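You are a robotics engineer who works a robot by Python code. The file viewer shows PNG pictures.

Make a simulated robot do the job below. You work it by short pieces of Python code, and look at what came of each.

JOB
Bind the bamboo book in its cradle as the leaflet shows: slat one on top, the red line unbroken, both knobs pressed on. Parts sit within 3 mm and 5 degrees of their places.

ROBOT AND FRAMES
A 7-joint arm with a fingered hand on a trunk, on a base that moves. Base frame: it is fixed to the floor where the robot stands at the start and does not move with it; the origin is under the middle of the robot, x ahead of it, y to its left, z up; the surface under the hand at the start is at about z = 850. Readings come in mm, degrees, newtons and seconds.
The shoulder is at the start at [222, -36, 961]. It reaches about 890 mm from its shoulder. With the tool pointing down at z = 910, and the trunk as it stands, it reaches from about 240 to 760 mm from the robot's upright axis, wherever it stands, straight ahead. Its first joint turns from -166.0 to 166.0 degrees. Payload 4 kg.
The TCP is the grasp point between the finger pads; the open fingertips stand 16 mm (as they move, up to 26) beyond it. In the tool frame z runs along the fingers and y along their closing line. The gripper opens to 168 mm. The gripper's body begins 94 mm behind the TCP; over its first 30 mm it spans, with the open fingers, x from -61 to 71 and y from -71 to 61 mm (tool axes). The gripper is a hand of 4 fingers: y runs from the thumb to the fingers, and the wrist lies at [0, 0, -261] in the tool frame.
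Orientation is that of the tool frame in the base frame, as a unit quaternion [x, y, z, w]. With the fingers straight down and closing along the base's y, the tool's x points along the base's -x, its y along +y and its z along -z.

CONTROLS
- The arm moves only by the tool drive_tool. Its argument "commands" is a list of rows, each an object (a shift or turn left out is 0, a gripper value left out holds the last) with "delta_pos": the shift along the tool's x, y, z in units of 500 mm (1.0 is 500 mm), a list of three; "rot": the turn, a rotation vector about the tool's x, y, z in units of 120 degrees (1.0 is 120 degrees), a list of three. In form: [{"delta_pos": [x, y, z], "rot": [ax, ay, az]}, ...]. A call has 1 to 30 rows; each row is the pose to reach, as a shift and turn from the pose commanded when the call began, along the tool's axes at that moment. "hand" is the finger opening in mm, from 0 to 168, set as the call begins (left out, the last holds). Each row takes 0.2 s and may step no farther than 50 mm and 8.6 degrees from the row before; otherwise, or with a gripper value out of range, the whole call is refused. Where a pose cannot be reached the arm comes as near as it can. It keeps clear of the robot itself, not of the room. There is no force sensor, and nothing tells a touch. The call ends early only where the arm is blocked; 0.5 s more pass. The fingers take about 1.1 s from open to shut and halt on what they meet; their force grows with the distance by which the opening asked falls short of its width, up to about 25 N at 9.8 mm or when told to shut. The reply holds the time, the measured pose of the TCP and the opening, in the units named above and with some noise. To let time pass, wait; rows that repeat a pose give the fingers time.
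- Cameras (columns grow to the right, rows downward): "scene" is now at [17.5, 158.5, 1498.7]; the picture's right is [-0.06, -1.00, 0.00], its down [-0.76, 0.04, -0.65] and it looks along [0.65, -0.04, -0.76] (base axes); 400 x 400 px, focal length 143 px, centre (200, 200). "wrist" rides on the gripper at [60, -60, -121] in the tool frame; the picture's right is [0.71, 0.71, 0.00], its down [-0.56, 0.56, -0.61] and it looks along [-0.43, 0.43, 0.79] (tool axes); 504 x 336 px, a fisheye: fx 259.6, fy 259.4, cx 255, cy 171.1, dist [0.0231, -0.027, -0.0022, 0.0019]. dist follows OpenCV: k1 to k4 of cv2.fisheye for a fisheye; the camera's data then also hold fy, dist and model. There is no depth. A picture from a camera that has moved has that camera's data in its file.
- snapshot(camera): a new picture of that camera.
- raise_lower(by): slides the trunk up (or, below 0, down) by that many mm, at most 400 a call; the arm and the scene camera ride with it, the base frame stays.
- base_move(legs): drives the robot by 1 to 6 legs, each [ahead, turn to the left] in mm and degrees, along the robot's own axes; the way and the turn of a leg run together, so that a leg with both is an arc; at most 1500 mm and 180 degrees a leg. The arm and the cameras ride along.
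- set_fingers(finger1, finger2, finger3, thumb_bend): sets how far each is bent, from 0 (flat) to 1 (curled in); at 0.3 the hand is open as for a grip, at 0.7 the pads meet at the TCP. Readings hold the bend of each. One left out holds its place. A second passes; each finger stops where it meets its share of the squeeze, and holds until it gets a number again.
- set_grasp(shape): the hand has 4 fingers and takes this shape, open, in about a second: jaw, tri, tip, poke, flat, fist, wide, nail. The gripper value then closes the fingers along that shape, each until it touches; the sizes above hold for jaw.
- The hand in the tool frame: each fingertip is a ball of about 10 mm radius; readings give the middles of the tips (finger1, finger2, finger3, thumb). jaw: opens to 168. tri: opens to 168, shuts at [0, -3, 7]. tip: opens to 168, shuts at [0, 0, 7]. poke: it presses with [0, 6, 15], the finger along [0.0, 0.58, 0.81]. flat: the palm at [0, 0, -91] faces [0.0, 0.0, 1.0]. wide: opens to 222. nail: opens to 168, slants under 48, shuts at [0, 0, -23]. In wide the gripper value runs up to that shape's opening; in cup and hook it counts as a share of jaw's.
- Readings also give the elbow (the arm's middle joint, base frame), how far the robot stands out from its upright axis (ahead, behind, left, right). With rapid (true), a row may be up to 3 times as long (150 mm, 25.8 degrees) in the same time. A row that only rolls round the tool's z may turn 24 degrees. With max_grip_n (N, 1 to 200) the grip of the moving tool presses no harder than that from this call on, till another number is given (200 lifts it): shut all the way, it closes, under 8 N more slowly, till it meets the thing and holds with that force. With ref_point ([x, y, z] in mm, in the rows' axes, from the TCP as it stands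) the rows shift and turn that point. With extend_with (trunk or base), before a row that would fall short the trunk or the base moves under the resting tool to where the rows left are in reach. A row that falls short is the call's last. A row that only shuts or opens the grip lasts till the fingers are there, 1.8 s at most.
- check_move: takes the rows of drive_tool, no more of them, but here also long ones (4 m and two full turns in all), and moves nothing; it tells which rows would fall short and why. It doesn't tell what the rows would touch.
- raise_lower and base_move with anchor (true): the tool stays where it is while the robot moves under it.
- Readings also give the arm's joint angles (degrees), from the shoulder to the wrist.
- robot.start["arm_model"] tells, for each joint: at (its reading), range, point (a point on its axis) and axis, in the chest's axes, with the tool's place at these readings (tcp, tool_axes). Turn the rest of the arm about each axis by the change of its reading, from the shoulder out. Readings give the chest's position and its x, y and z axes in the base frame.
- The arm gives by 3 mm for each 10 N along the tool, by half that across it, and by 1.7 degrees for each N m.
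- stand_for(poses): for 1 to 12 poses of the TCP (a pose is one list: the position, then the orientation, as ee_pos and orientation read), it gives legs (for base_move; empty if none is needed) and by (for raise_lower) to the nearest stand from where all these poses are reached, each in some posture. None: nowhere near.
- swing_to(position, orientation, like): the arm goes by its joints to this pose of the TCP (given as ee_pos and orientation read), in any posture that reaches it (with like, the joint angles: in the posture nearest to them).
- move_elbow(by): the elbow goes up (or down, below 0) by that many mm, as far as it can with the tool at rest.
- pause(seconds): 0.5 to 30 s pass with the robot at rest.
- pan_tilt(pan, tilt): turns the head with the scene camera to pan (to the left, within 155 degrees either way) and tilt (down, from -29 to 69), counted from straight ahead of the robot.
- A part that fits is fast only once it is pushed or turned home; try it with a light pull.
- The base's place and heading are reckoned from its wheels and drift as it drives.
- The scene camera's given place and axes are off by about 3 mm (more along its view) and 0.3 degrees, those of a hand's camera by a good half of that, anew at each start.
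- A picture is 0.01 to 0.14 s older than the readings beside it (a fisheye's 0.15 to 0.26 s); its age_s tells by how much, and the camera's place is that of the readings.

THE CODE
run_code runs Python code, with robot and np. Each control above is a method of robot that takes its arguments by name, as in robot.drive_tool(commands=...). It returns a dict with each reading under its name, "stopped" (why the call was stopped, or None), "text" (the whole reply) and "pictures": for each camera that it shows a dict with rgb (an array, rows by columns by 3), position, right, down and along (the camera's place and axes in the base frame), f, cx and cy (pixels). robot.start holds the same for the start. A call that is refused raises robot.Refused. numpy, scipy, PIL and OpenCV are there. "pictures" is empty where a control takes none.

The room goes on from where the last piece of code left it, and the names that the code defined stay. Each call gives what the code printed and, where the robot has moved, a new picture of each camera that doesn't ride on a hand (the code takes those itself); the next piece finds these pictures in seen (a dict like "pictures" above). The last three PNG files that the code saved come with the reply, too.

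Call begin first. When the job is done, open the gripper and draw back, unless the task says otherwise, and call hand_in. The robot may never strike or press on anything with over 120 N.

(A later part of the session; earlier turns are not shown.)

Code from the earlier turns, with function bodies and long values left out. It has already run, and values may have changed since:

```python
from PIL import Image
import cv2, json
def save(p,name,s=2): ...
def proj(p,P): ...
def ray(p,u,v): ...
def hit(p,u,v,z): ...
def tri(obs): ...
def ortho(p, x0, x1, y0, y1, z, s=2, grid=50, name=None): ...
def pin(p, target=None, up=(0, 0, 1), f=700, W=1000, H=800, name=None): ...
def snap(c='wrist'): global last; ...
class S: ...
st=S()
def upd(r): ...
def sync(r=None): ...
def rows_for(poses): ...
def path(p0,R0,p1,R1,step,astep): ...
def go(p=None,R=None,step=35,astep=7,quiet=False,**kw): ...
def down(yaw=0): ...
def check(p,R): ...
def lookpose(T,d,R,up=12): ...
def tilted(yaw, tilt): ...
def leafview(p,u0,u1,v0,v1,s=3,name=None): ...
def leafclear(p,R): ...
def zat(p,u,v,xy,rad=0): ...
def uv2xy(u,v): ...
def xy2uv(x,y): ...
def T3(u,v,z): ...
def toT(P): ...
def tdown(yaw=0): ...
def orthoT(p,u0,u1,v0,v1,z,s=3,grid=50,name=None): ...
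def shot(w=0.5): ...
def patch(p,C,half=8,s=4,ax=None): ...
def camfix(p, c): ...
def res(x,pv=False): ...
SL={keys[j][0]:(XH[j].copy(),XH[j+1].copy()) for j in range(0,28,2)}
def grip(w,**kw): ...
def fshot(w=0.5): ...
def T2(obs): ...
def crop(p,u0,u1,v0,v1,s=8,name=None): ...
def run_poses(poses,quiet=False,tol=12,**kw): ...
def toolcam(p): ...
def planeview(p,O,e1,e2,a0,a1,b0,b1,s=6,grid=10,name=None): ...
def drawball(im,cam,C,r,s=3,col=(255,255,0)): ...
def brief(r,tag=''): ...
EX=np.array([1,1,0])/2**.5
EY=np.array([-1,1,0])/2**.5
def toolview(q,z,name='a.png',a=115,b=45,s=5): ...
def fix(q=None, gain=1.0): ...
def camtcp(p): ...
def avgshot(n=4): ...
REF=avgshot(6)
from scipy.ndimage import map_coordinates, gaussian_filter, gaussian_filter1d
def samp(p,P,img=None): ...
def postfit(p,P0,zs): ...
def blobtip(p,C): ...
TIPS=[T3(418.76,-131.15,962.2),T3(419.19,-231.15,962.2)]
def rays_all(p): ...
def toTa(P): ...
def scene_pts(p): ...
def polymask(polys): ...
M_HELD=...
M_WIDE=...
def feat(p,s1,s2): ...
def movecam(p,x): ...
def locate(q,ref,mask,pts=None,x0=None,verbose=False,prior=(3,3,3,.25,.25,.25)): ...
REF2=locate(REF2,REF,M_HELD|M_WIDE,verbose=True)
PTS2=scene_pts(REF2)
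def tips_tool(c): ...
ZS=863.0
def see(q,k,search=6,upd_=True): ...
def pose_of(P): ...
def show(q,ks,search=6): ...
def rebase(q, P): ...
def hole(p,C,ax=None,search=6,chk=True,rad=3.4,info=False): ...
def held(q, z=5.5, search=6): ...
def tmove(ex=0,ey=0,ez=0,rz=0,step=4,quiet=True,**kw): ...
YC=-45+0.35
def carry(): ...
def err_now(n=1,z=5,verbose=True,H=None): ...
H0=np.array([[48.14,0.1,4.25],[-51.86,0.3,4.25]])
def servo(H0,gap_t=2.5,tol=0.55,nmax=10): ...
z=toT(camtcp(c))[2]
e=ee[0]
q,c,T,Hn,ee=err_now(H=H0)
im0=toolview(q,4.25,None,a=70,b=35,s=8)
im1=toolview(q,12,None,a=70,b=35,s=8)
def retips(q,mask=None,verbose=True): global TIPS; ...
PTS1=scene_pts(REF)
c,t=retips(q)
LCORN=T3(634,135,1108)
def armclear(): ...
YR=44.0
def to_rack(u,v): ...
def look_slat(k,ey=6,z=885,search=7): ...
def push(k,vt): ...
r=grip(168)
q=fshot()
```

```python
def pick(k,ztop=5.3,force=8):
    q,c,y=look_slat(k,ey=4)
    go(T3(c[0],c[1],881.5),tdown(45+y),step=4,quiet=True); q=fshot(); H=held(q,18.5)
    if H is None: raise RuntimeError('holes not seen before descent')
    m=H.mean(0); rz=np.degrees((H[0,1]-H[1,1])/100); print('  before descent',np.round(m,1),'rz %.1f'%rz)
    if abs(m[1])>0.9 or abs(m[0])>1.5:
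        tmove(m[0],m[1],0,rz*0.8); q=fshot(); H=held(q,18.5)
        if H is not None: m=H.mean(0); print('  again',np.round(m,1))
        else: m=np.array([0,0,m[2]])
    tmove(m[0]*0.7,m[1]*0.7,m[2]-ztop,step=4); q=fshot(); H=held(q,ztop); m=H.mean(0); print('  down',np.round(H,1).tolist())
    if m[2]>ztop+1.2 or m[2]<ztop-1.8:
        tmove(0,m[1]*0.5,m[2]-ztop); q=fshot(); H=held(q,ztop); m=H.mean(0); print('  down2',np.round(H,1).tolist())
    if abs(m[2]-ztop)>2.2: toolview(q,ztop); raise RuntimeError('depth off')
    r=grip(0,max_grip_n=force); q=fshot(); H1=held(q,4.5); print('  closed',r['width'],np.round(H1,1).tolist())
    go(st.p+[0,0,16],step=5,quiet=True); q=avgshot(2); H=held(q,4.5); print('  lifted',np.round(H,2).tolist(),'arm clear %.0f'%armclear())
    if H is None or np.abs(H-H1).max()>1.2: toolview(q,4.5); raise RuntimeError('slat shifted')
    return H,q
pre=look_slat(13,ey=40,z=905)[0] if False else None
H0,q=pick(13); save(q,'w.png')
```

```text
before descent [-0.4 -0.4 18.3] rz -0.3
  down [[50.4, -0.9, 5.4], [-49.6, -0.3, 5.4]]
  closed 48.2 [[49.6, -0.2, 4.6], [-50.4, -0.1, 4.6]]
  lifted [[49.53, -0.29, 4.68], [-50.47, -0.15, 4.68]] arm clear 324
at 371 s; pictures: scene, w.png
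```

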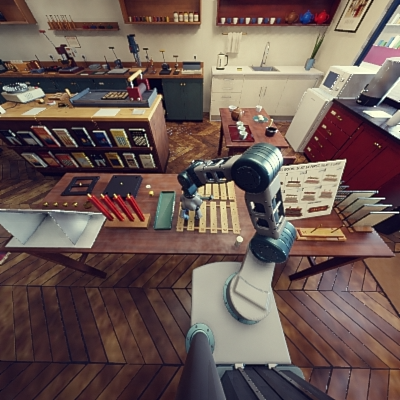

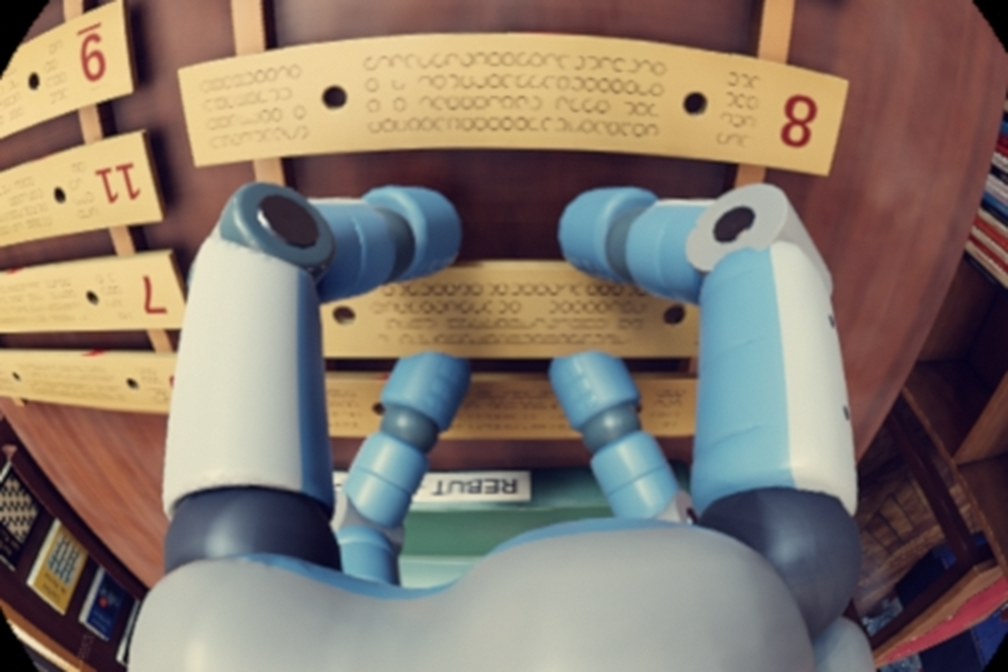

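```python
STACK=878.5+3.6
def thread(H0,thick=4.0,gap0=2.5,tv=None):
    ims=[]; z0=H0[0,2]
    for attempt in range(3):
        o=servo(H0,gap_t=gap0+thick-4,tol=0.7)
        if o is None: raise RuntimeError('no settle')
        q,c,gap=o; gap-=thick-4
        tmove(0,0,gap+2.0,step=2); q,c,T,Hn,ee=err_now(H=H0,z=z0); ims.append(toolview(q,z0,None,a=70,b=22,s=7))
        g=ee[2]-(thick-4); sh=0 if Hn is None else np.abs(Hn-H0).max()
        if g<-0.6 and sh<1.3:
            e=ee[0]; tmove(e[0]*.8,e[1]*.8,3.5,step=2); q,c,T,Hn,ee=err_now(H=H0,z=z0); ims.append(toolview(q,z0,None,a=70,b=22,s=7))
            g2=ee[2]-(thick-4); sh=0 if Hn is None else np.abs(Hn-H0).max()
            if g2<g-2.2 and sh<1.3: return ee,ims
        print('  not in: backing off',g,sh); Image.fromarray(np.vstack(ims)).save('a.png')
        tmove(0,0,-7,step=3); raise RuntimeError('thread failed')
def lower(H0,ee,zrel,ims):
    z0=H0[0,2]; cc=1; z=962.2+ee[2]+4+z0
    for stp in (12,20,20,25):
        d=min(stp,z-zrel)
        if d<0.8: break
        e=np.clip(ee[0],-1.5,1.5)*(0.8 if cc>0.7 else 0.4); tmove(e[0],e[1],d,step=5); q,c,T,Hn,ee=err_now(H=H0,z=z0); cc=c['cc']; zn=toT(camtcp(c))[2]
        if zn>z-d+2.5 or (Hn is not None and np.abs(Hn-H0).max()>1.8):
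            ims.append(toolview(q,z0,None,a=70,b=22,s=7)); Image.fromarray(np.vstack(ims)).save('a.png'); raise RuntimeError('stuck on the way down')
        z=zn
    ims.append(toolview(q,z0,None,a=70,b=22,s=7)); return z
def finish(ims):
    global TIPS
    r=grip(68); t=toT(st.p); go(T3(t[0],t[1],985),step=20,quiet=True); r=robot.set_grasp(shape='wide'); upd(r); go(T3(419,-181.5,976),tdown(YC),step=5,quiet=True)
    q=avgshot(2); c,t=retips(q); 
    if np.abs(np.array(t)-np.array(TIPS)).max()<2.5: TIPS=[(a+2*b)/3 for a,b in zip(TIPS,t)]
    else: print('TIPS MOVED')
    im=cv2.resize(q['rgb'][45:165,120:390][::-1,::-1],(980,436),interpolation=cv2.INTER_CUBIC); ims.append(im); return c
def place(k,H0):
    global STACK
    carry(); go(T3(419,-181,982),step=5,quiet=True)
    ee,ims=thread(H0); z=lower(H0,ee,STACK+14.2,ims); c=finish(ims); STACK+=3.6
    Image.fromarray(np.vstack(ims)).save(f'p{k}.png'); return c
c13=place(13,H0)
```

```text
cc 0.95 holes [[49.8, 0.6, 4.7], [-50.2, -0.1, 4.7]] off [0.19 1.55] rz 0.04 gap 10.2
  cc 0.97 holes [[49.8, 0.7, 4.7], [-50.2, -0.1, 4.7]] off [1.75 0.08] rz 0.15 gap 2.2
  cc 0.97 holes [[49.8, 0.7, 4.7], [-50.2, -0.2, 4.7]] off [-0.26  0.01] rz 0.06 gap 2.2
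  cc 0.95 holes [[49.7, 0.6, 4.5], [-50.3, -0.3, 4.5]] off [-0.79 -0.1 ] rz 0.04 gap -3.0
  cc 0.96 holes [[49.8, 0.7, 4.6], [-50.2, -0.1, 4.6]] off [-0.53 -1.02] rz 0.11 gap -6.2
  cc 0.94 holes [[49.7, 0.6, 4.8], [-50.3, -0.1, 4.8]] off [-0.03 -0.81] rz 0.08 gap -18.1
  cc 0.90 holes [[49.9, 0.9, 5.0], [-50.1, -0.4, 5.0]] off [-0.3  -0.06] rz 0.11 gap -38.6
  cc 0.74 holes [[49.8, 0.8, 4.9], [-50.2, -0.2, 4.9]] off [-0.46  0.59] rz -0.05 gap -59.1
  cc 0.58 holes [[49.8, 0.8, 4.8], [-50.2, -0.5, 4.8]] off [0.61 0.01] rz 0.07 gap -74.8
  tips [ 419.21 -130.82  961.77] [ 419.37 -230.82  961.77] cc 0.99
at 401 s; pictures: scene, p13.png
```

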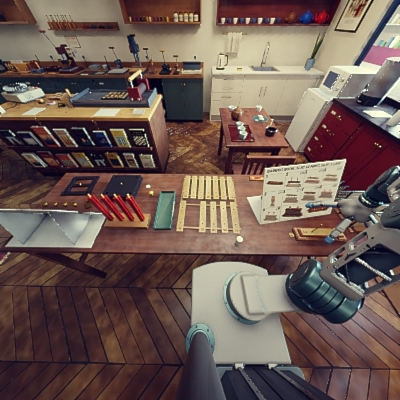

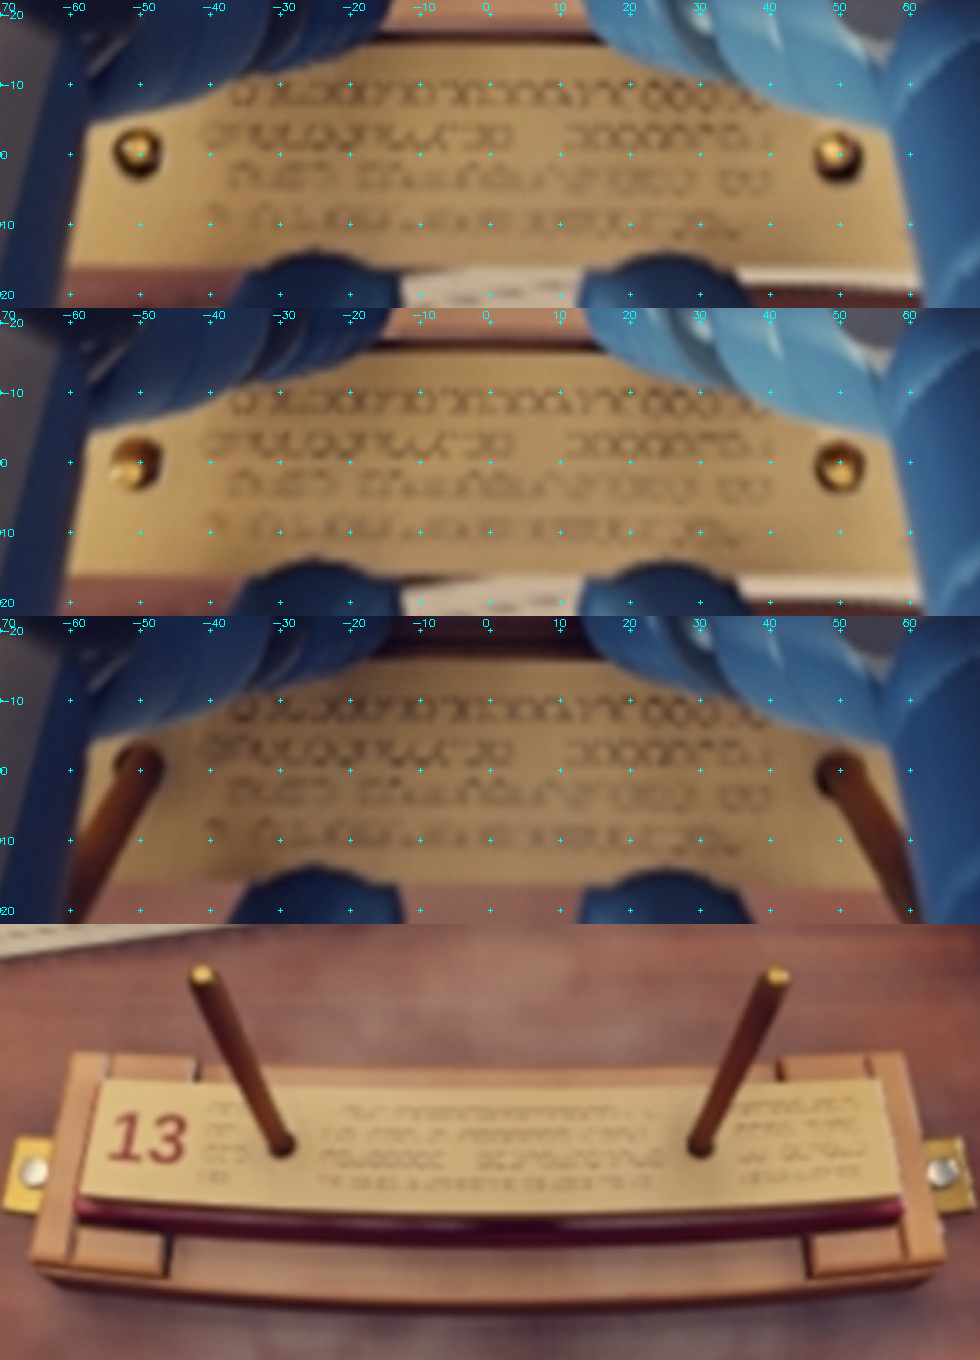

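```python
def stack_z(c,z):
    s=np.arange(-112,112,0.1); out=[]
    for du in (-8,0,8):
        P=np.array([T3(419.2+du,-181+a,z) for a in s]); g=samp(c,P)[:,1]; d=np.abs(np.gradient(gaussian_filter1d(g,4)))
        a=s[np.argmax(np.where((s>94)&(s<104),d,0))]; b=s[np.argmax(np.where((s<-94)&(s>-104),d,0))]; out.append(a-b)
    L=np.median(out); zc=c['position'][2]; return zc-(zc-z)*200/L
print('stack',stack_z(c13,886),STACK)
def push(k,dv,w=62,also=()):
    q,c,y=look_slat(k); s=np.sign(dv); c0=c.copy(); lat=(w/2+9)*0.7071
    if w!=62: grip(w)
    v0=c[1]+s*(lat-23.4); deep=875.8 if w>=62 else 876.8
    go(T3(c[0],v0,883),step=5,quiet=True); go(T3(c[0],v0,877.5),step=3,quiet=True)
    d1=min(3,abs(dv)); go(T3(c[0],v0+s*d1,877),step=2,quiet=True)
    if abs(dv)>3: go(T3(c[0],v0+s*min(6,abs(dv)),deep),step=2,quiet=True)
    if abs(dv)>6: go(T3(c[0],v0+s*(abs(dv)-0.3),deep),step=4,quiet=True)
    go(st.p+T3(0,-s*1.0,9),step=4,quiet=True)
    if w!=62: grip(62)
    for j in (k,*also): SL[j]=tuple(X+T3(0,dv,0) for X in SL[j])
    q,c,y=look_slat(k)
    print('slat',k,np.round(c0,1),'->',np.round(c,1),'yaw %.1f'%y,'chest',st.r['chest position'][2],'arm clear %.0f'%armclear()); return q
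def overview(u=740,v=380,name='a.png'):
    t=toT(st.p); go(T3(t[0],max(t[1],260),930),step=20,quiet=True); go(T3(u,v,990),quiet=True); r=robot.set_grasp(shape='wide'); upd(r); q=fshot()
    orthoT(q,u-130,u+130,190,570,863,s=2.5,name=name); r=robot.set_grasp(shape='jaw'); upd(r); grip(62); return q
to_rack(735,420)
q=push(7,10,w=48,also=(10,))
q=overview(735,300); show(q,[10,7,11,9,3,12,1])
```

```text
stack 887.9710972930307 885.7
slat 7 [741.7 465.  863.3] -> [741.4 474.7 863.5] yaw -1.2 chest 1086.4 arm clear 257
10 not seen
7 [741.3 474.3 862.9] -1.34
11 [737.3 417.5 861.8] -1.5
9 [736.2 370.6 863.3] -2.11
3 [739.5 323.5 863.1] -0.75
12 [735.8 276.5 863.1] -0.76
1 not seen
at 430 s; pictures: scene, a.png
```

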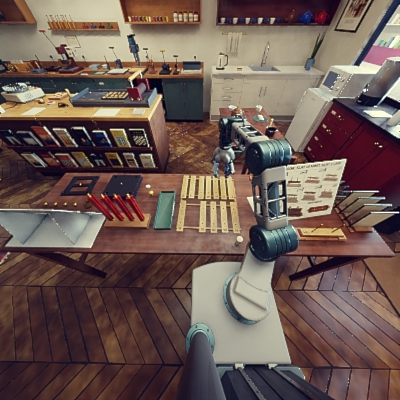

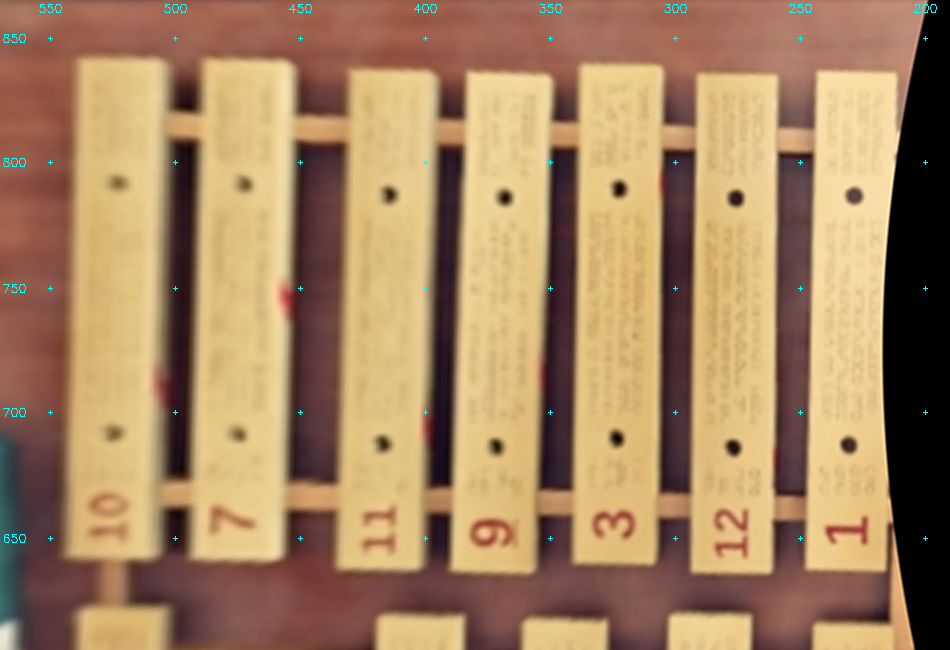

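```python
STACK=887.5
SL[10]=(T3(692,525,ZS),T3(792,523,ZS))
q=push(9,9,w=48,also=(11,))
q=push(3,9.5,w=48)
q=push(1,-13)
q=overview(735,295); show(q,[7,11,9,3,12,1])
```

```text
slat 9 [735.5 370.3 862.4] -> [736.8 376.9 863.8] yaw -0.8 chest 1083.9 arm clear 206
slat 3 [739.  322.  862.7] -> [740.1 331.4 863.2] yaw -1.5 chest 1083.9 arm clear 176
slat 1 [738.3 229.4 862.1] -> [737.1 216.7 863.1] yaw -1.5 chest 1086.0 arm clear 99
7 [742.3 477.3 862.1] -1.23
11 [738.3 428.  862.9] -0.96
9 [736.7 382.3 862.9] -1.08
3 [740.5 333.2 862.7] -1.23
12 [736.1 277.7 862.7] -0.08
1 not seen
at 466 s; pictures: scene, a.png
```

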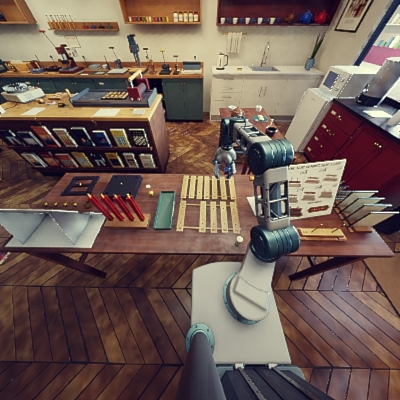

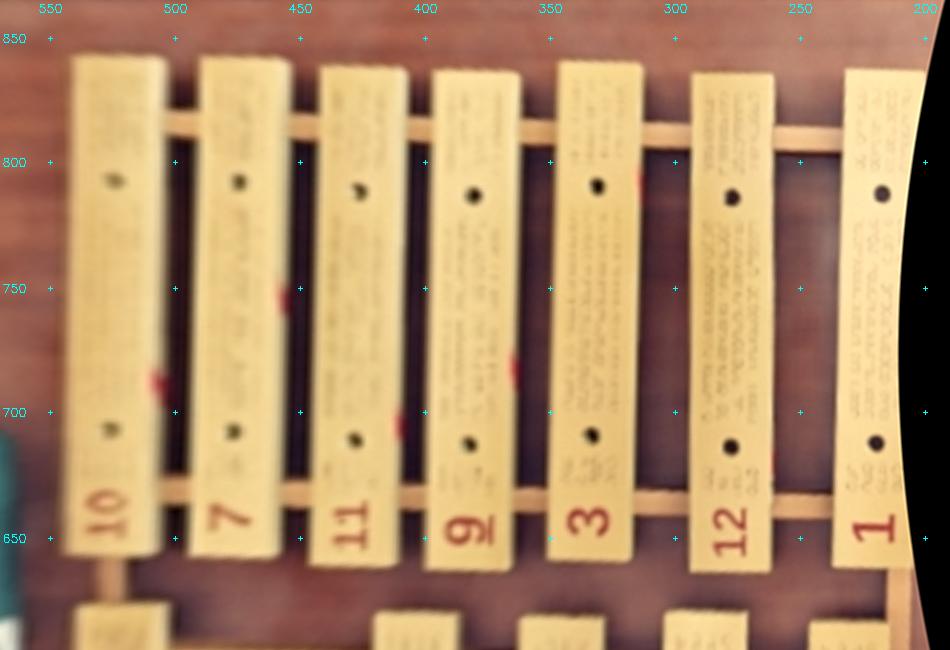

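```python
q=push(12,-2.5)
H0,q=pick(12); save(q,'w.png',1)
def place(k,H0):
    global STACK
    carry(); go(T3(419,-181,982),step=5,quiet=True)
    ee,ims=thread(H0); z=lower(H0,ee,STACK+14.2,ims); c=finish(ims); m=stack_z(c,STACK+4); print('stack before',round(STACK,1),'measured now',round(m,1))
    STACK=STACK+4.1+np.clip(m-STACK-4.1,-1,1)*0.5
    Image.fromarray(np.vstack(ims[1:])).save(f'p{k}.png'); return c
c=place(12,H0)
```

```text
slat 12 [735.2 277.  862.1] -> [735.9 273.9 862.5] yaw -0.8 chest 1083.9 arm clear 135
  before descent [-0.4 -0.6 18.6] rz -0.4
  down [[51.2, -0.1, 5.3], [-48.8, 0.3, 5.3]]
  closed 48.3 [[51.6, -0.5, 4.4], [-48.4, 0.6, 4.4]]
  lifted [[51.53, -0.57, 4.39], [-48.46, 0.53, 4.39]] arm clear 139
  cc 0.96 holes [[51.6, -0.1, 6.3], [-48.4, 1.2, 6.3]] off [-1.36  1.3 ] rz 1.06 gap 8.1
  cc 0.96 holes [[51.6, -0.1, 6.3], [-48.4, 1.2, 6.3]] off [-0.3  0.5] rz 0.13 gap 3.1
  cc 0.96 holes [[51.6, -0.1, 5.9], [-48.4, 1.0, 5.9]] off [0.27 0.05] rz 0.19 gap -4.1
  not in: backing off -4.140668712746894 1.5273400063679787
Traceback (most recent call last):
  File "code62", line 10, in <module>
    c=place(12,H0)
  File "code62", line 7, in place
    ee,ims=thread(H0); z=lower(H0,ee,STACK+14.2,ims); c=finish(ims); m=stack_z(c,STACK+4); print('stack before',round(STACK,1),'measured now',round(m,1))
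           ~~~~~~^^^^
  File "code59", line 16, in thread
    tmove(0,0,-7,step=3); raise RuntimeError('thread failed')
                          ^^^^^^^^^^^^^^^^^^^^^^^^^^^^^^^^^^^
RuntimeError: thread failed
at 498 s; pictures: scene, w.png, a.png
```

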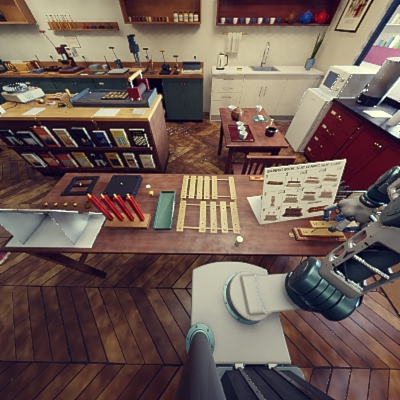

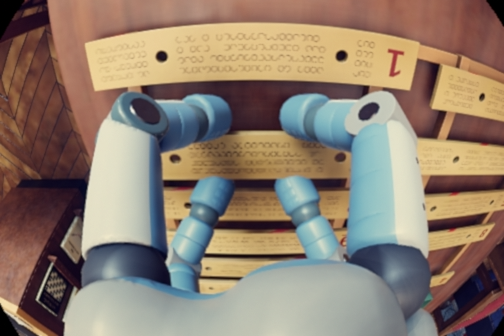

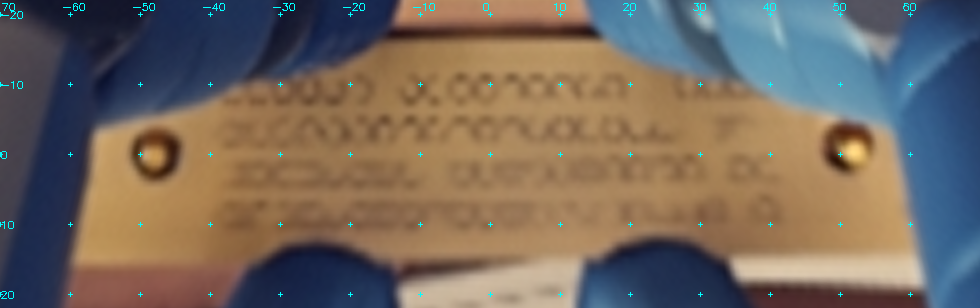

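```python
def regrip_measure(H0):
    q=avgshot(2); Hn=held(q,H0[0,2]); print('  at arrival',None if Hn is None else np.round(Hn,2).tolist(),st.r['width'])
    if Hn is None: save(q,'w.png'); raise RuntimeError('no holes at arrival')
    if np.abs(Hn-H0).max()>0.6: Hn=Hn-[0,0.3,0]; return Hn
    return H0
def place(k,H0,skip=False):
    global STACK
    if not skip: carry(); go(T3(419,-181,983),step=5,quiet=True)
    H0=regrip_measure(H0)
    ee,ims=thread(H0); z=lower(H0,ee,STACK+14.2+max(0,H0[0,2]-5.5),ims); c=finish(ims); m=stack_z(c,STACK+4); print('stack before',round(STACK,1),'measured now',round(m,1))
    STACK=STACK+4.1+np.clip(m-STACK-4.1,-1,1)*0.5
    Image.fromarray(np.vstack(ims[1:])).save(f'p{k}.png'); return c
print(st.r['fingertips'])
c=place(12,H0,skip=True)
```

```text
[[32.4, 0.0, 6.1], [0.0, 31.8, 5.6], [-32.0, 0.3, 6.4], [0.1, -32.5, 5.5]]
  at arrival [[51.65, -0.12, 6.23], [-48.34, 1.1, 6.23]] 47.8
  cc 0.96 holes [[51.6, 0.0, 6.2], [-48.4, 1.1, 6.2]] off [0.55 0.78] rz 0.20 gap 2.2
  cc 0.97 holes [[51.6, -0.1, 6.2], [-48.4, 1.2, 6.2]] off [ 0.72 -0.26] rz 0.18 gap 2.1
  cc 0.97 holes [[51.6, -0.0, 6.2], [-48.4, 1.1, 6.2]] off [0.56 0.25] rz -0.39 gap 0.8
  cc 0.97 holes [[51.6, -0.1, 6.2], [-48.4, 1.2, 6.2]] off [0.43 0.11] rz 0.15 gap 2.7
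  cc 0.96 holes [[51.7, 0.1, 6.2], [-48.3, 1.1, 6.2]] off [-0.56 -0.48] rz 0.12 gap -1.2
  cc 0.97 holes None off [-0.33  0.05] rz 0.17 gap -5.0
  cc 0.94 holes [[50.3, -2.4, 2.8], [-49.6, 2.9, 2.8]] off [ 0.16 -0.34] rz 0.11 gap -16.4
Traceback (most recent call last):
  File "code63", line 15, in <module>
    c=place(12,H0,skip=True)
  File "code63", line 11, in place
    ee,ims=thread(H0); z=lower(H0,ee,STACK+14.2+max(0,H0[0,2]-5.5),ims); c=finish(ims); m=stack_z(c,STACK+4); print('stack before',round(STACK,1),'measured now',round(m,1))
                         ~~~~~^^^^^^^^^^^^^^^^^^^^^^^^^^^^^^^^^^^^^^^^^
  File "code59", line 24, in lower
    ims.append(toolview(q,z0,None,a=70,b=22,s=7)); Image.fromarray(np.vstack(ims)).save('a.png'); raise RuntimeError('stuck on the way down')
                                                                                                  ^^^^^^^^^^^^^^^^^^^^^^^^^^^^^^^^^^^^^^^^^^^
RuntimeError: stuck on the way down
at 507 s; pictures: scene, a.png
```

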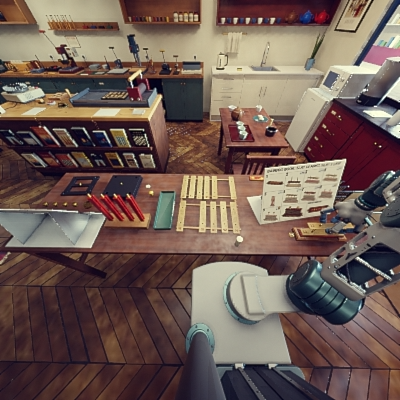

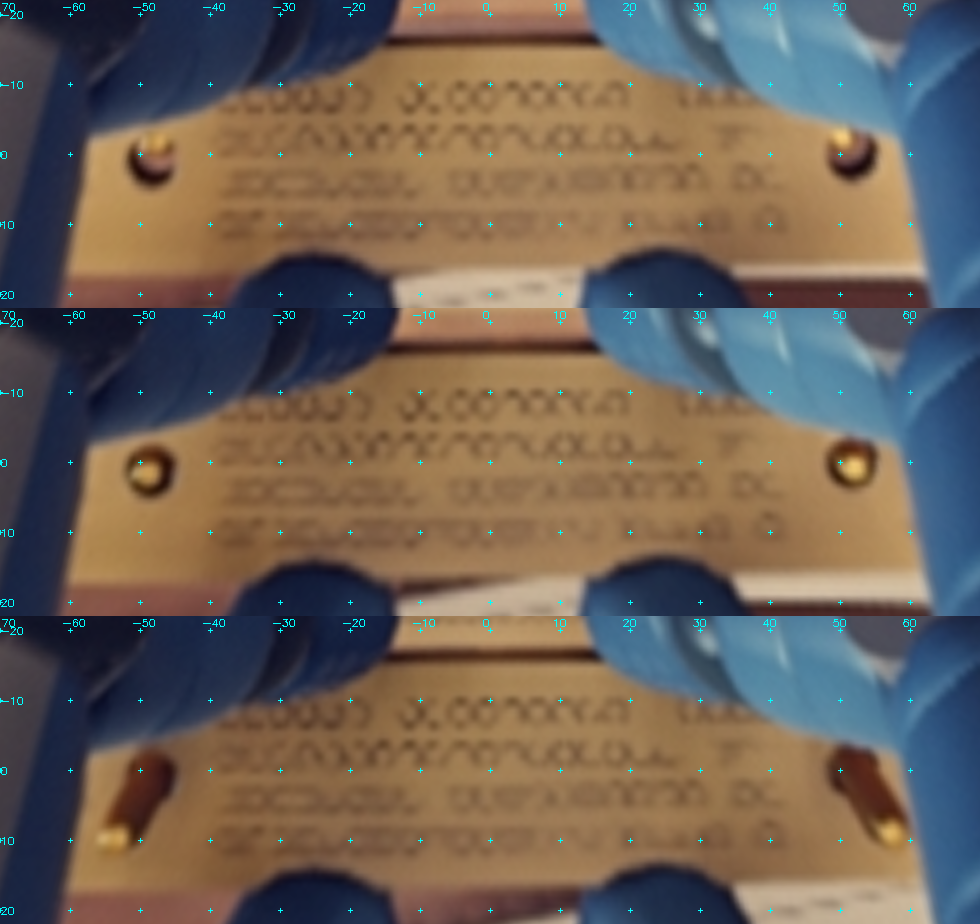

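```python
def textimg(q,z):
    im=planeview(toolcam(q),[0,0,z],EX,EY,-46,46,-14,20,s=5,grid=None); g=np.log(im.astype(np.float32).mean(-1)+10); return (gaussian_filter(g,2)-gaussian_filter(g,8)).astype(np.float32)
def slip(t0,q,z):
    t=textimg(q,z); out=[]
    for a0,a1 in((-38,-8),(8,38)):
        c0,c1=int((a0+46)*5),int((a1+46)*5); tp=t0[35:130,c0:c1]; m=cv2.matchTemplate(t[15:150,c0-20:c1+20],tp,cv2.TM_CCOEFF_NORMED)
        i=np.unravel_index(m.argmax(),m.shape); out.append([(i[1]-20)/5,(i[0]-20)/5,round(float(m.max()),2)])
    return np.array(out)
def err_now(z=5,H=None,t0=None):
    q=fshot(); c=locate(q,REF2,M_HELD,PTS2); T=tips_tool(c)
    up=c['R'].inv().apply([0,0,1]); up=np.array([up@EX,up@EY,up[2]])
    Tp=T+np.outer((H[:,2]+2-T[:,2])/up[2],up); E=Tp-H
    e=E[:,:2].mean(0); rz=np.degrees((E[0,1]-E[1,1])/100); gap=(T[:,2]-H[:,2]).mean()-4
    sh=0 if t0 is None else np.abs(slip(t0,q,z)[:,:2]).max()
    print('  cc %.2f'%c['cc'],'off',np.round(e,2),'rz %.2f'%rz,'gap %.1f'%gap,'slip %.1f'%sh)
    return q,c,T,sh,(e,rz,gap,E)
def thread(H0,thick=4.0,gap0=2.5):
    ims=[]; z0=H0[0,2]
    o=servo(H0,gap_t=gap0+thick-4,tol=0.75)
    if o is None: raise RuntimeError('no settle')
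    q,c,gap=o; gap-=thick-4; t0=textimg(q,z0)
    tmove(0,0,gap+2.0,step=2); q,c,T,sh,ee=err_now(z0,H0,t0); ims.append(toolview(q,z0,None,a=70,b=22,s=7))
    g=ee[2]-(thick-4)
    if g<-0.4 and sh<1.1:
        e=ee[0]; tmove(e[0]*.8,e[1]*.8,3.5,step=2); q,c,T,sh,ee=err_now(z0,H0,t0); ims.append(toolview(q,z0,None,a=70,b=22,s=7))
        g2=ee[2]-(thick-4)
        if g2<g-2.0 and sh<1.1: return ee,ims,t0
    print('  not in: backing off',g,sh); Image.fromarray(np.vstack(ims)).save('a.png')
    tmove(0,0,-7,step=3); raise RuntimeError('thread failed')
def lower(H0,ee,zrel,ims,t0,steps=(12,20,20,25)):
    z0=H0[0,2]; cc=1; z=TIPS[0][2]+ee[2]+4+z0
    for stp in steps:
        d=min(stp,z-zrel)
        if d<0.8: break
        e=np.clip(ee[0],-1.5,1.5)*(0.8 if cc>0.7 else 0.4); tmove(e[0],e[1],d,step=5); q,c,T,sh,ee=err_now(z0,H0,t0); cc=c['cc']; zn=toT(camtcp(c))[2]
        if zn>z-d+2.5 or sh>1.7:
            ims.append(toolview(q,z0,None,a=70,b=22,s=7)); Image.fromarray(np.vstack(ims)).save('a.png'); raise RuntimeError('stuck on the way down')
        z=zn; qq=q
    ims.append(toolview(qq,z0,None,a=70,b=22,s=7)); return z
def wrapup(k,ims):
    global STACK
    c=finish(ims); m=stack_z(c,STACK+4); print('stack before',round(STACK,1),'measured now',round(m,1))
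    STACK=STACK+4.1+np.clip(m-STACK-4.1,-1,1)*0.5
    Image.fromarray(np.vstack(ims[-3:])).save(f'p{k}.png'); return c
def place(k,H0,skip=False):
    if not skip: carry(); go(T3(419,-181,983),step=5,quiet=True)
    H0=regrip_measure(H0); st.H0=H0
    ee,ims,t0=thread(H0); z=lower(H0,ee,STACK+14.2+max(0,H0[0,2]-5.5),ims,t0); return wrapup(k,ims)
H1=np.array([[51.65,-0.42,6.2],[-48.34,0.8,6.2]])
q,c,T,sh,ee=err_now(6.2,H1); t0=textimg(q,6.2); ims=[toolview(q,6.2,None,a=70,b=22,s=7)]
lower(H1,ee,STACK+14.9,ims,t0,steps=(20,20,25)); c=wrapup(12,ims)
```

```text
cc 0.95 off [ 0.19 -0.28] rz 0.10 gap -16.3 slip 0.0
  cc 0.88 off [-1.   -0.59] rz 0.12 gap -37.5 slip 0.0
  cc 0.76 off [ 0.24 -0.23] rz 0.00 gap -57.2 slip 0.0
  cc 0.59 off [0.11 0.66] rz 0.07 gap -69.2 slip 0.0
  tips [ 419.7  -130.94  961.5 ] [ 419.88 -230.94  961.5 ] cc 0.92
stack before 887.5 measured now 891.8
at 518 s; pictures: scene, p12.png
```

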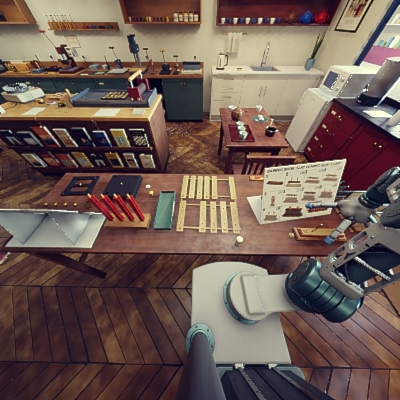

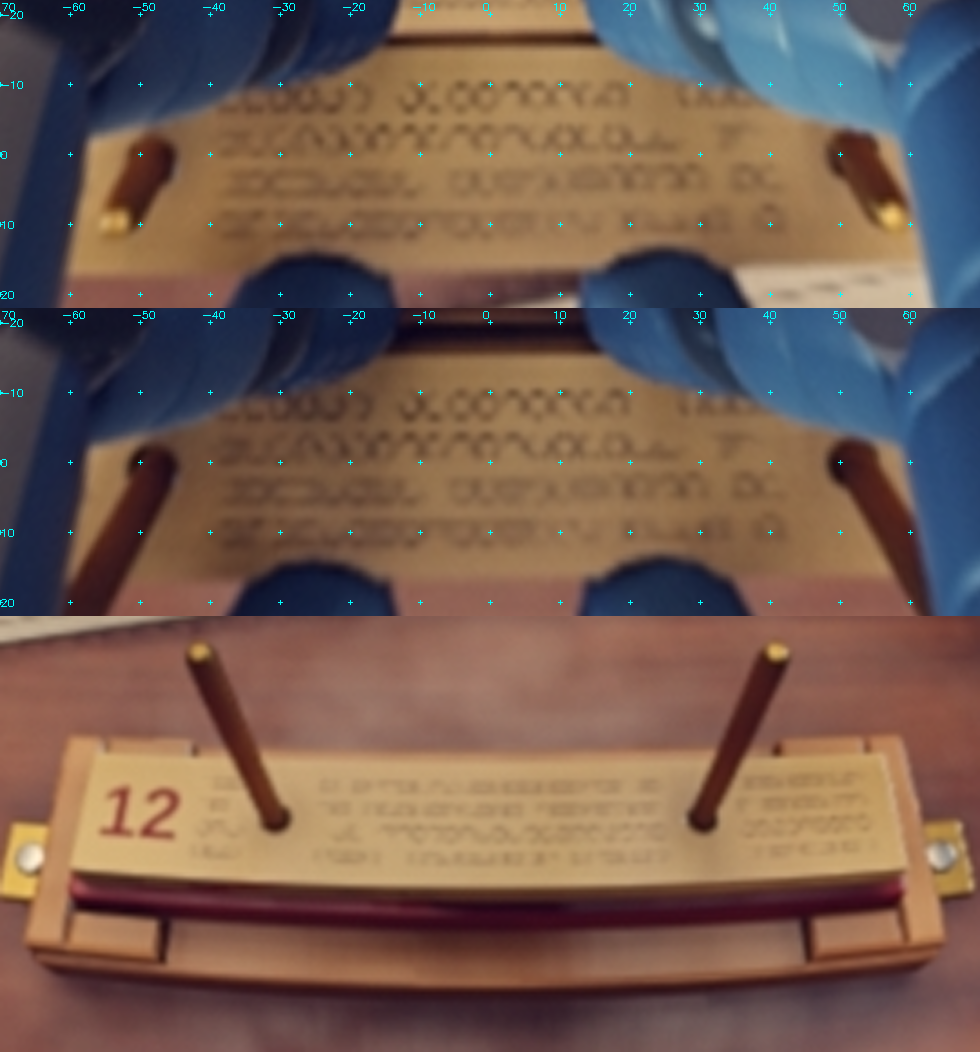

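```python
to_rack(738,330)
for k,dv in [(3,-56),(9,-45),(11,-31),(7,-20),(10,-8)]:
    q=push(k,dv)
q=overview(735,330); show(q,[10,7,11,9,3])
```

```text
slat 3 [740.1 332.2 862.1] -> [739.6 274.5 862.4] yaw -1.0 chest 1086.9 arm clear 138
slat 9 [736.4 380.1 863.9] -> [737.1 337.4 863.5] yaw -1.6 chest 1087.1 arm clear 181
slat 11 [737.4 428.8 862.6] -> [736.4 396.7 862.2] yaw -1.5 chest 1086.1 arm clear 218
slat 7 [741.1 476.3 863.1] -> [742.2 454.9 862.8] yaw -1.7 chest 1086.1 arm clear 249
slat 10 [742.3 524.7 862.8] -> [741.1 516.7 862.7] yaw -1.3 chest 1089.1 arm clear 275
10 [743.2 516.9 862.5] -1.82
7 [742.4 453.4 864.4] -1.73
11 [737.4 395.7 863.8] -1.16
9 [737.  336.1 862.8] -1.51
3 [739.5 274.1 862.9] -1.1
at 586 s; pictures: scene, a.png
```

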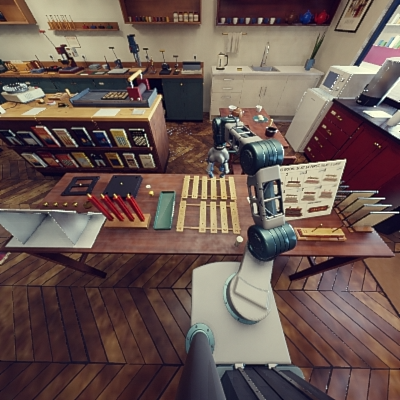

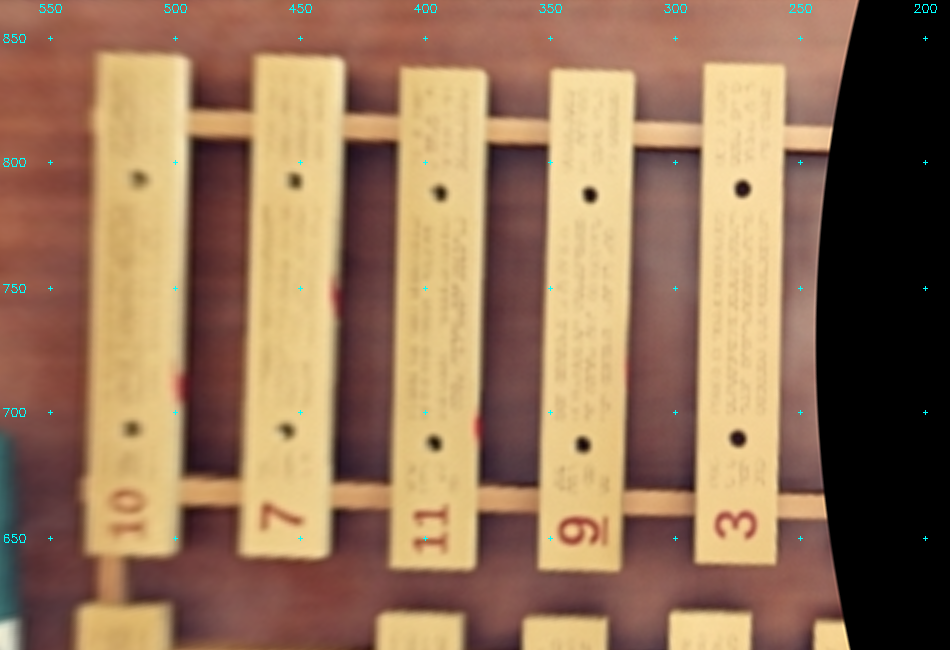

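```python
H0,q=pick(11); c=place(11,H0)
```

```text
before descent [-0.3  1.  19.5] rz 0.2
  again [-0.4  0.8 18.1]
  down [[49.4, -1.2, 5.8], [-50.6, -0.7, 5.8]]
  closed 49.1 [[48.3, 0.5, 5.5], [-51.7, 0.7, 5.5]]
Traceback (most recent call last):
  File "code66", line 2, in <module>
    H0,q=pick(11); c=place(11,H0)
         ~~~~^^^^
  File "code58", line 16, in pick
    go(st.p+[0,0,16],step=5,quiet=True); q=avgshot(2); H=held(q,4.5); print('  lifted',np.round(H,2).tolist(),'arm clear %.0f'%armclear())
                                                                                       ~~~~~~~~^^^^^
TypeError: unsupported operand type(s) for *: 'NoneType' and 'float'
at 596 s; pictures: scene
```

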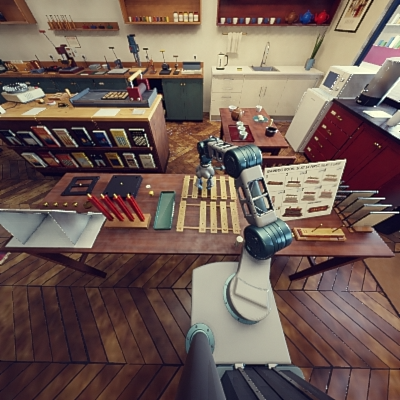

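```python
q=avgshot(2); save(q,'w.png'); toolview(q,5.5,a=80,b=30,s=7); print(st.r['width'],st.r['fingertips'])
```

```text
47.5 [[28.6, 0.0, 5.2], [-1.0, 29.6, 5.5], [-27.8, 0.3, 4.7], [-0.1, -28.7, 5.4]]
at 596 s; pictures: scene, w.png, a.png
```

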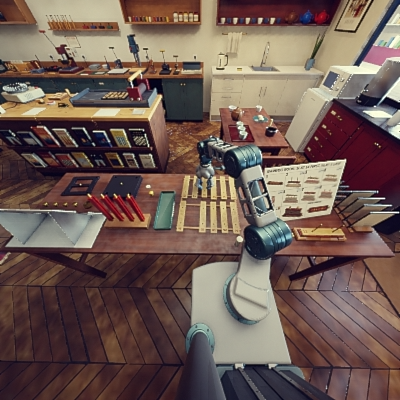

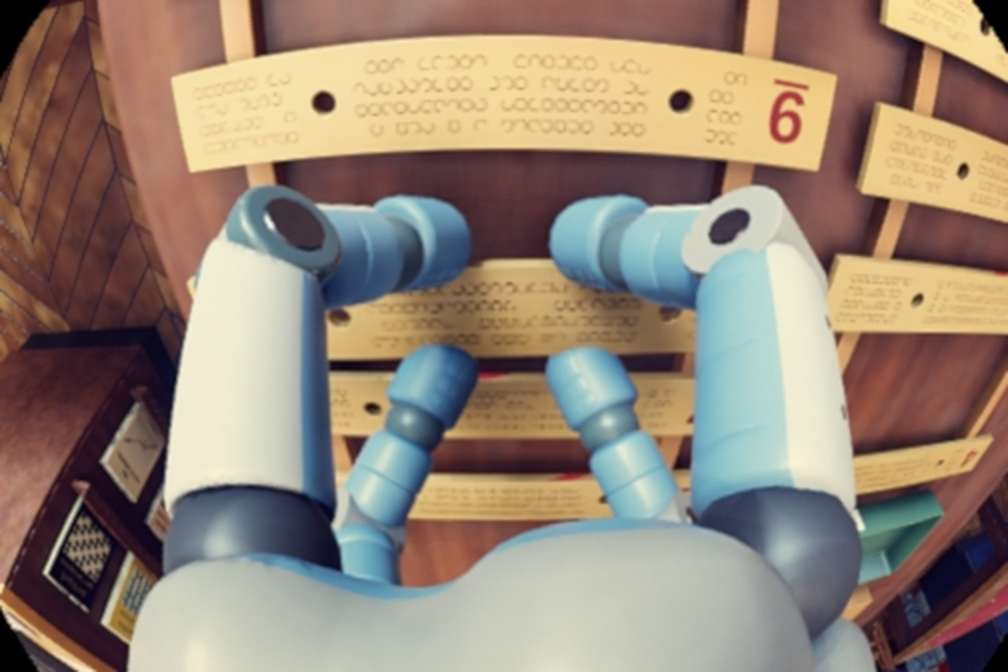

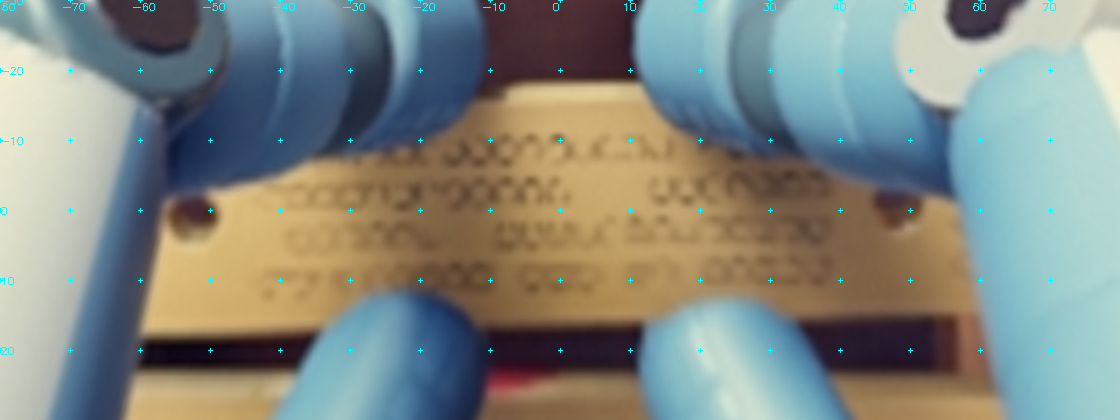

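```python
go(st.p+[0,0,-14.5],step=4); q=fshot(); print(st.r['fingertips'])
r=grip(62); q=fshot(); H=held(q,6); print(H, st.r['fingertips']); im1=toolview(q,6,None,a=80,b=30,s=7)
m=H.mean(0); rz=np.degrees((H[0,1]-H[1,1])/100)
tmove(m[0],m[1],m[2]-5.3,rz); q=fshot(); print(held(q,5.3))
r=grip(0,max_grip_n=4); 
for i in range(3):
    q=fshot(1.0); print(st.r['t'],st.r['width'],np.round(held(q,5),1).tolist(),st.r['fingertips'])
im2=toolview(q,5,None,a=80,b=30,s=7); Image.fromarray(np.vstack([im1,im2])).save('a.png')
```

```text
t 597.8 uvz [736.7 397.3 869.9] err [-1.3 -0.4 -0.3] rot err [-0.1  0.3 -0.1] w 47.2 chest z 1087.1 stop None
[[28.6, 0.0, 5.2], [-1.0, 29.6, 5.5], [-28.6, -0.2, 4.5], [-0.1, -28.7, 5.4]]
[[ 4.98582496e+01 -1.19383313e+00  7.78982037e+00]
 [-5.01350286e+01 -3.43910027e-02  7.78982037e+00]] [[40.8, -0.4, 6.1], [0.4, 39.3, 7.0], [-39.9, 0.3, 5.9], [-0.3, -40.0, 6.2]]
[[ 50.03984297  -0.20239065   6.03398529]
 [-49.95943696  -0.58188308   6.03398529]]
602.9 51.4 [[49.6, -0.6, 5.6], [-50.4, -0.3, 5.6]] [[34.4, -0.2, 5.9], [-0.2, 33.2, 6.3], [-33.0, 0.2, 5.7], [0.2, -33.7, 5.8]]
603.9 51.2 [[49.6, -0.5, 5.6], [-50.4, -0.3, 5.6]] [[34.4, -0.2, 5.9], [0.1, 32.6, 6.6], [-33.0, 0.2, 5.7], [0.2, -33.7, 5.8]]
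604.9 51.2 [[49.6, -0.6, 5.8], [-50.4, -0.1, 5.8]] [[34.4, -0.2, 5.9], [0.1, 32.6, 6.6], [-33.0, 0.2, 5.7], [0.2, -33.7, 5.8]]
at 605 s; pictures: scene, a.png
```

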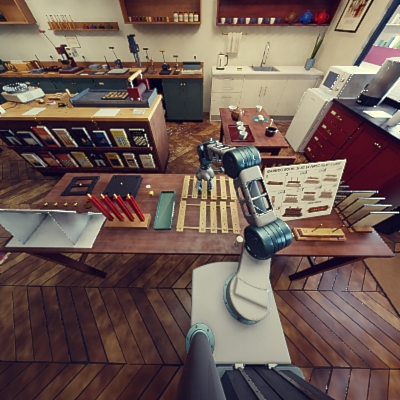

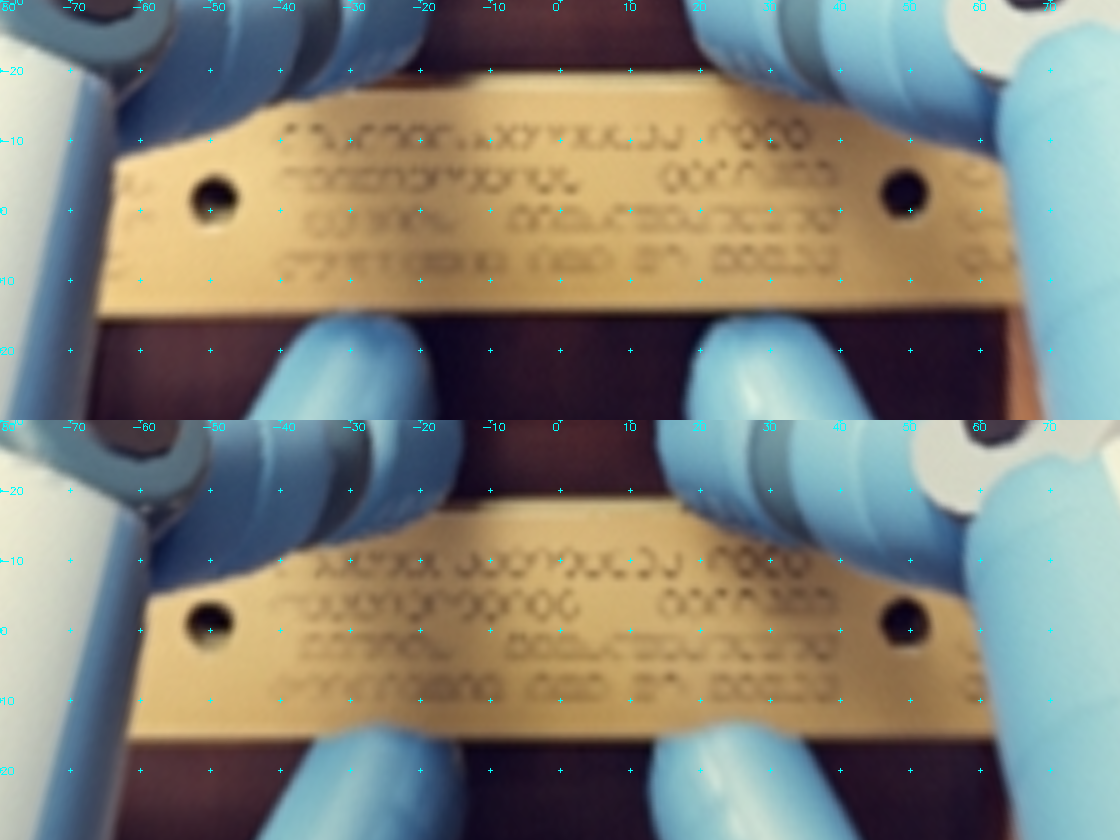

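```python
go(st.p+[0,0,16],step=5,quiet=True)
for i in range(3):
    q=fshot(2.0); H=held(q,5); print(st.r['t'],st.r['width'],None if H is None else np.round(H,1).tolist(),st.r['fingertips'])
toolview(q,5,a=80,b=30,s=7);
```

```text
608.2 51.1 [[49.5, -0.3, 5.9], [-50.5, -0.1, 5.9]] [[34.4, -0.2, 5.9], [0.1, 32.6, 6.6], [-33.0, 0.2, 5.7], [0.2, -33.7, 5.8]]
610.2 51.4 [[49.6, -0.4, 5.6], [-50.4, -0.1, 5.6]] [[34.4, -0.2, 5.9], [0.1, 32.6, 6.6], [-33.0, 0.2, 5.7], [0.2, -33.7, 5.8]]
612.2 50.9 [[49.5, -0.6, 5.7], [-50.5, 0.0, 5.7]] [[34.4, -0.2, 5.9], [0.1, 32.6, 6.6], [-33.0, 0.2, 5.7], [0.2, -33.7, 5.8]]
at 612 s; pictures: scene, a.png
```

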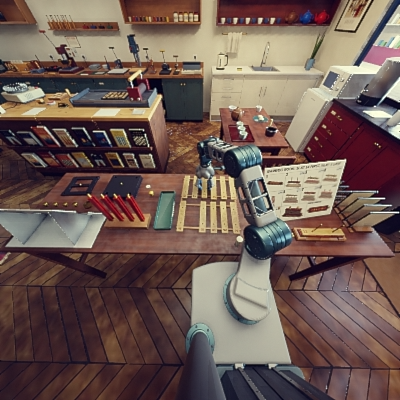

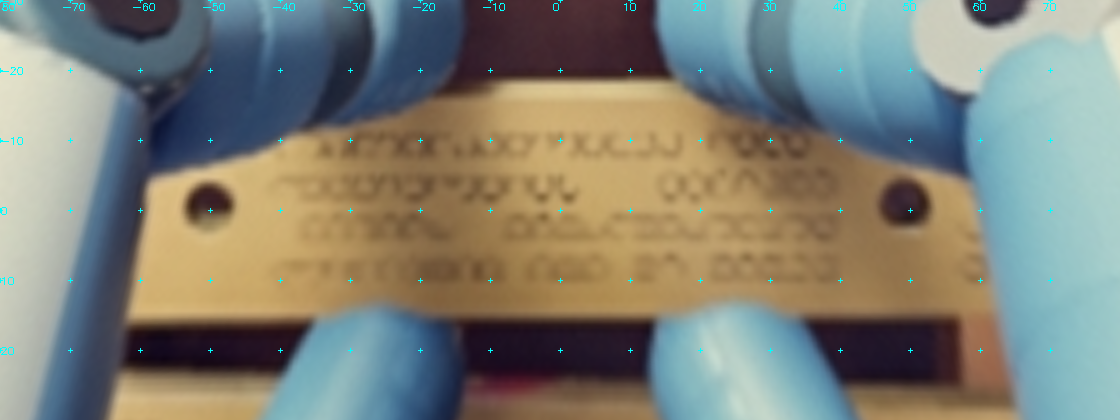

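```python
H0=np.array([[49.55,-0.45,5.7],[-50.45,-0.05,5.7]])
c=place(11,H0)
```

```text
at arrival [[49.57, 0.11, 5.68], [-50.43, 0.34, 5.68]] 50.7
  cc 0.96 off [-1.51  3.68] rz 0.60 gap 11.4 slip 0.0
  cc 0.94 off [ 0.33 -1.32] rz -0.05 gap 2.9 slip 0.0
  cc 0.95 off [-0.79  0.78] rz 0.06 gap 2.7 slip 0.0
  cc 0.96 off [-0.31 -0.28] rz -0.07 gap 2.6 slip 0.0
  cc 0.96 off [-2.1  -0.57] rz 0.16 gap -1.1 slip 0.4
  cc 0.95 off [ 0.7  -0.07] rz 0.05 gap -5.3 slip 0.2
  cc 0.93 off [0.31 0.34] rz -0.06 gap -17.5 slip 0.0
  cc 0.88 off [0.35 0.9 ] rz -0.02 gap -38.3 slip 0.2
  cc 0.75 off [-0.84  0.88] rz -0.05 gap -58.1 slip 0.2
  cc 0.70 off [-0.68 -0.45] rz -0.13 gap -64.8 slip 0.2
  tips [ 419.84 -130.62  961.82] [ 420.   -230.62  961.82] cc 0.92
stack before 891.7 measured now 895.8
at 645 s; pictures: scene, p11.png
```

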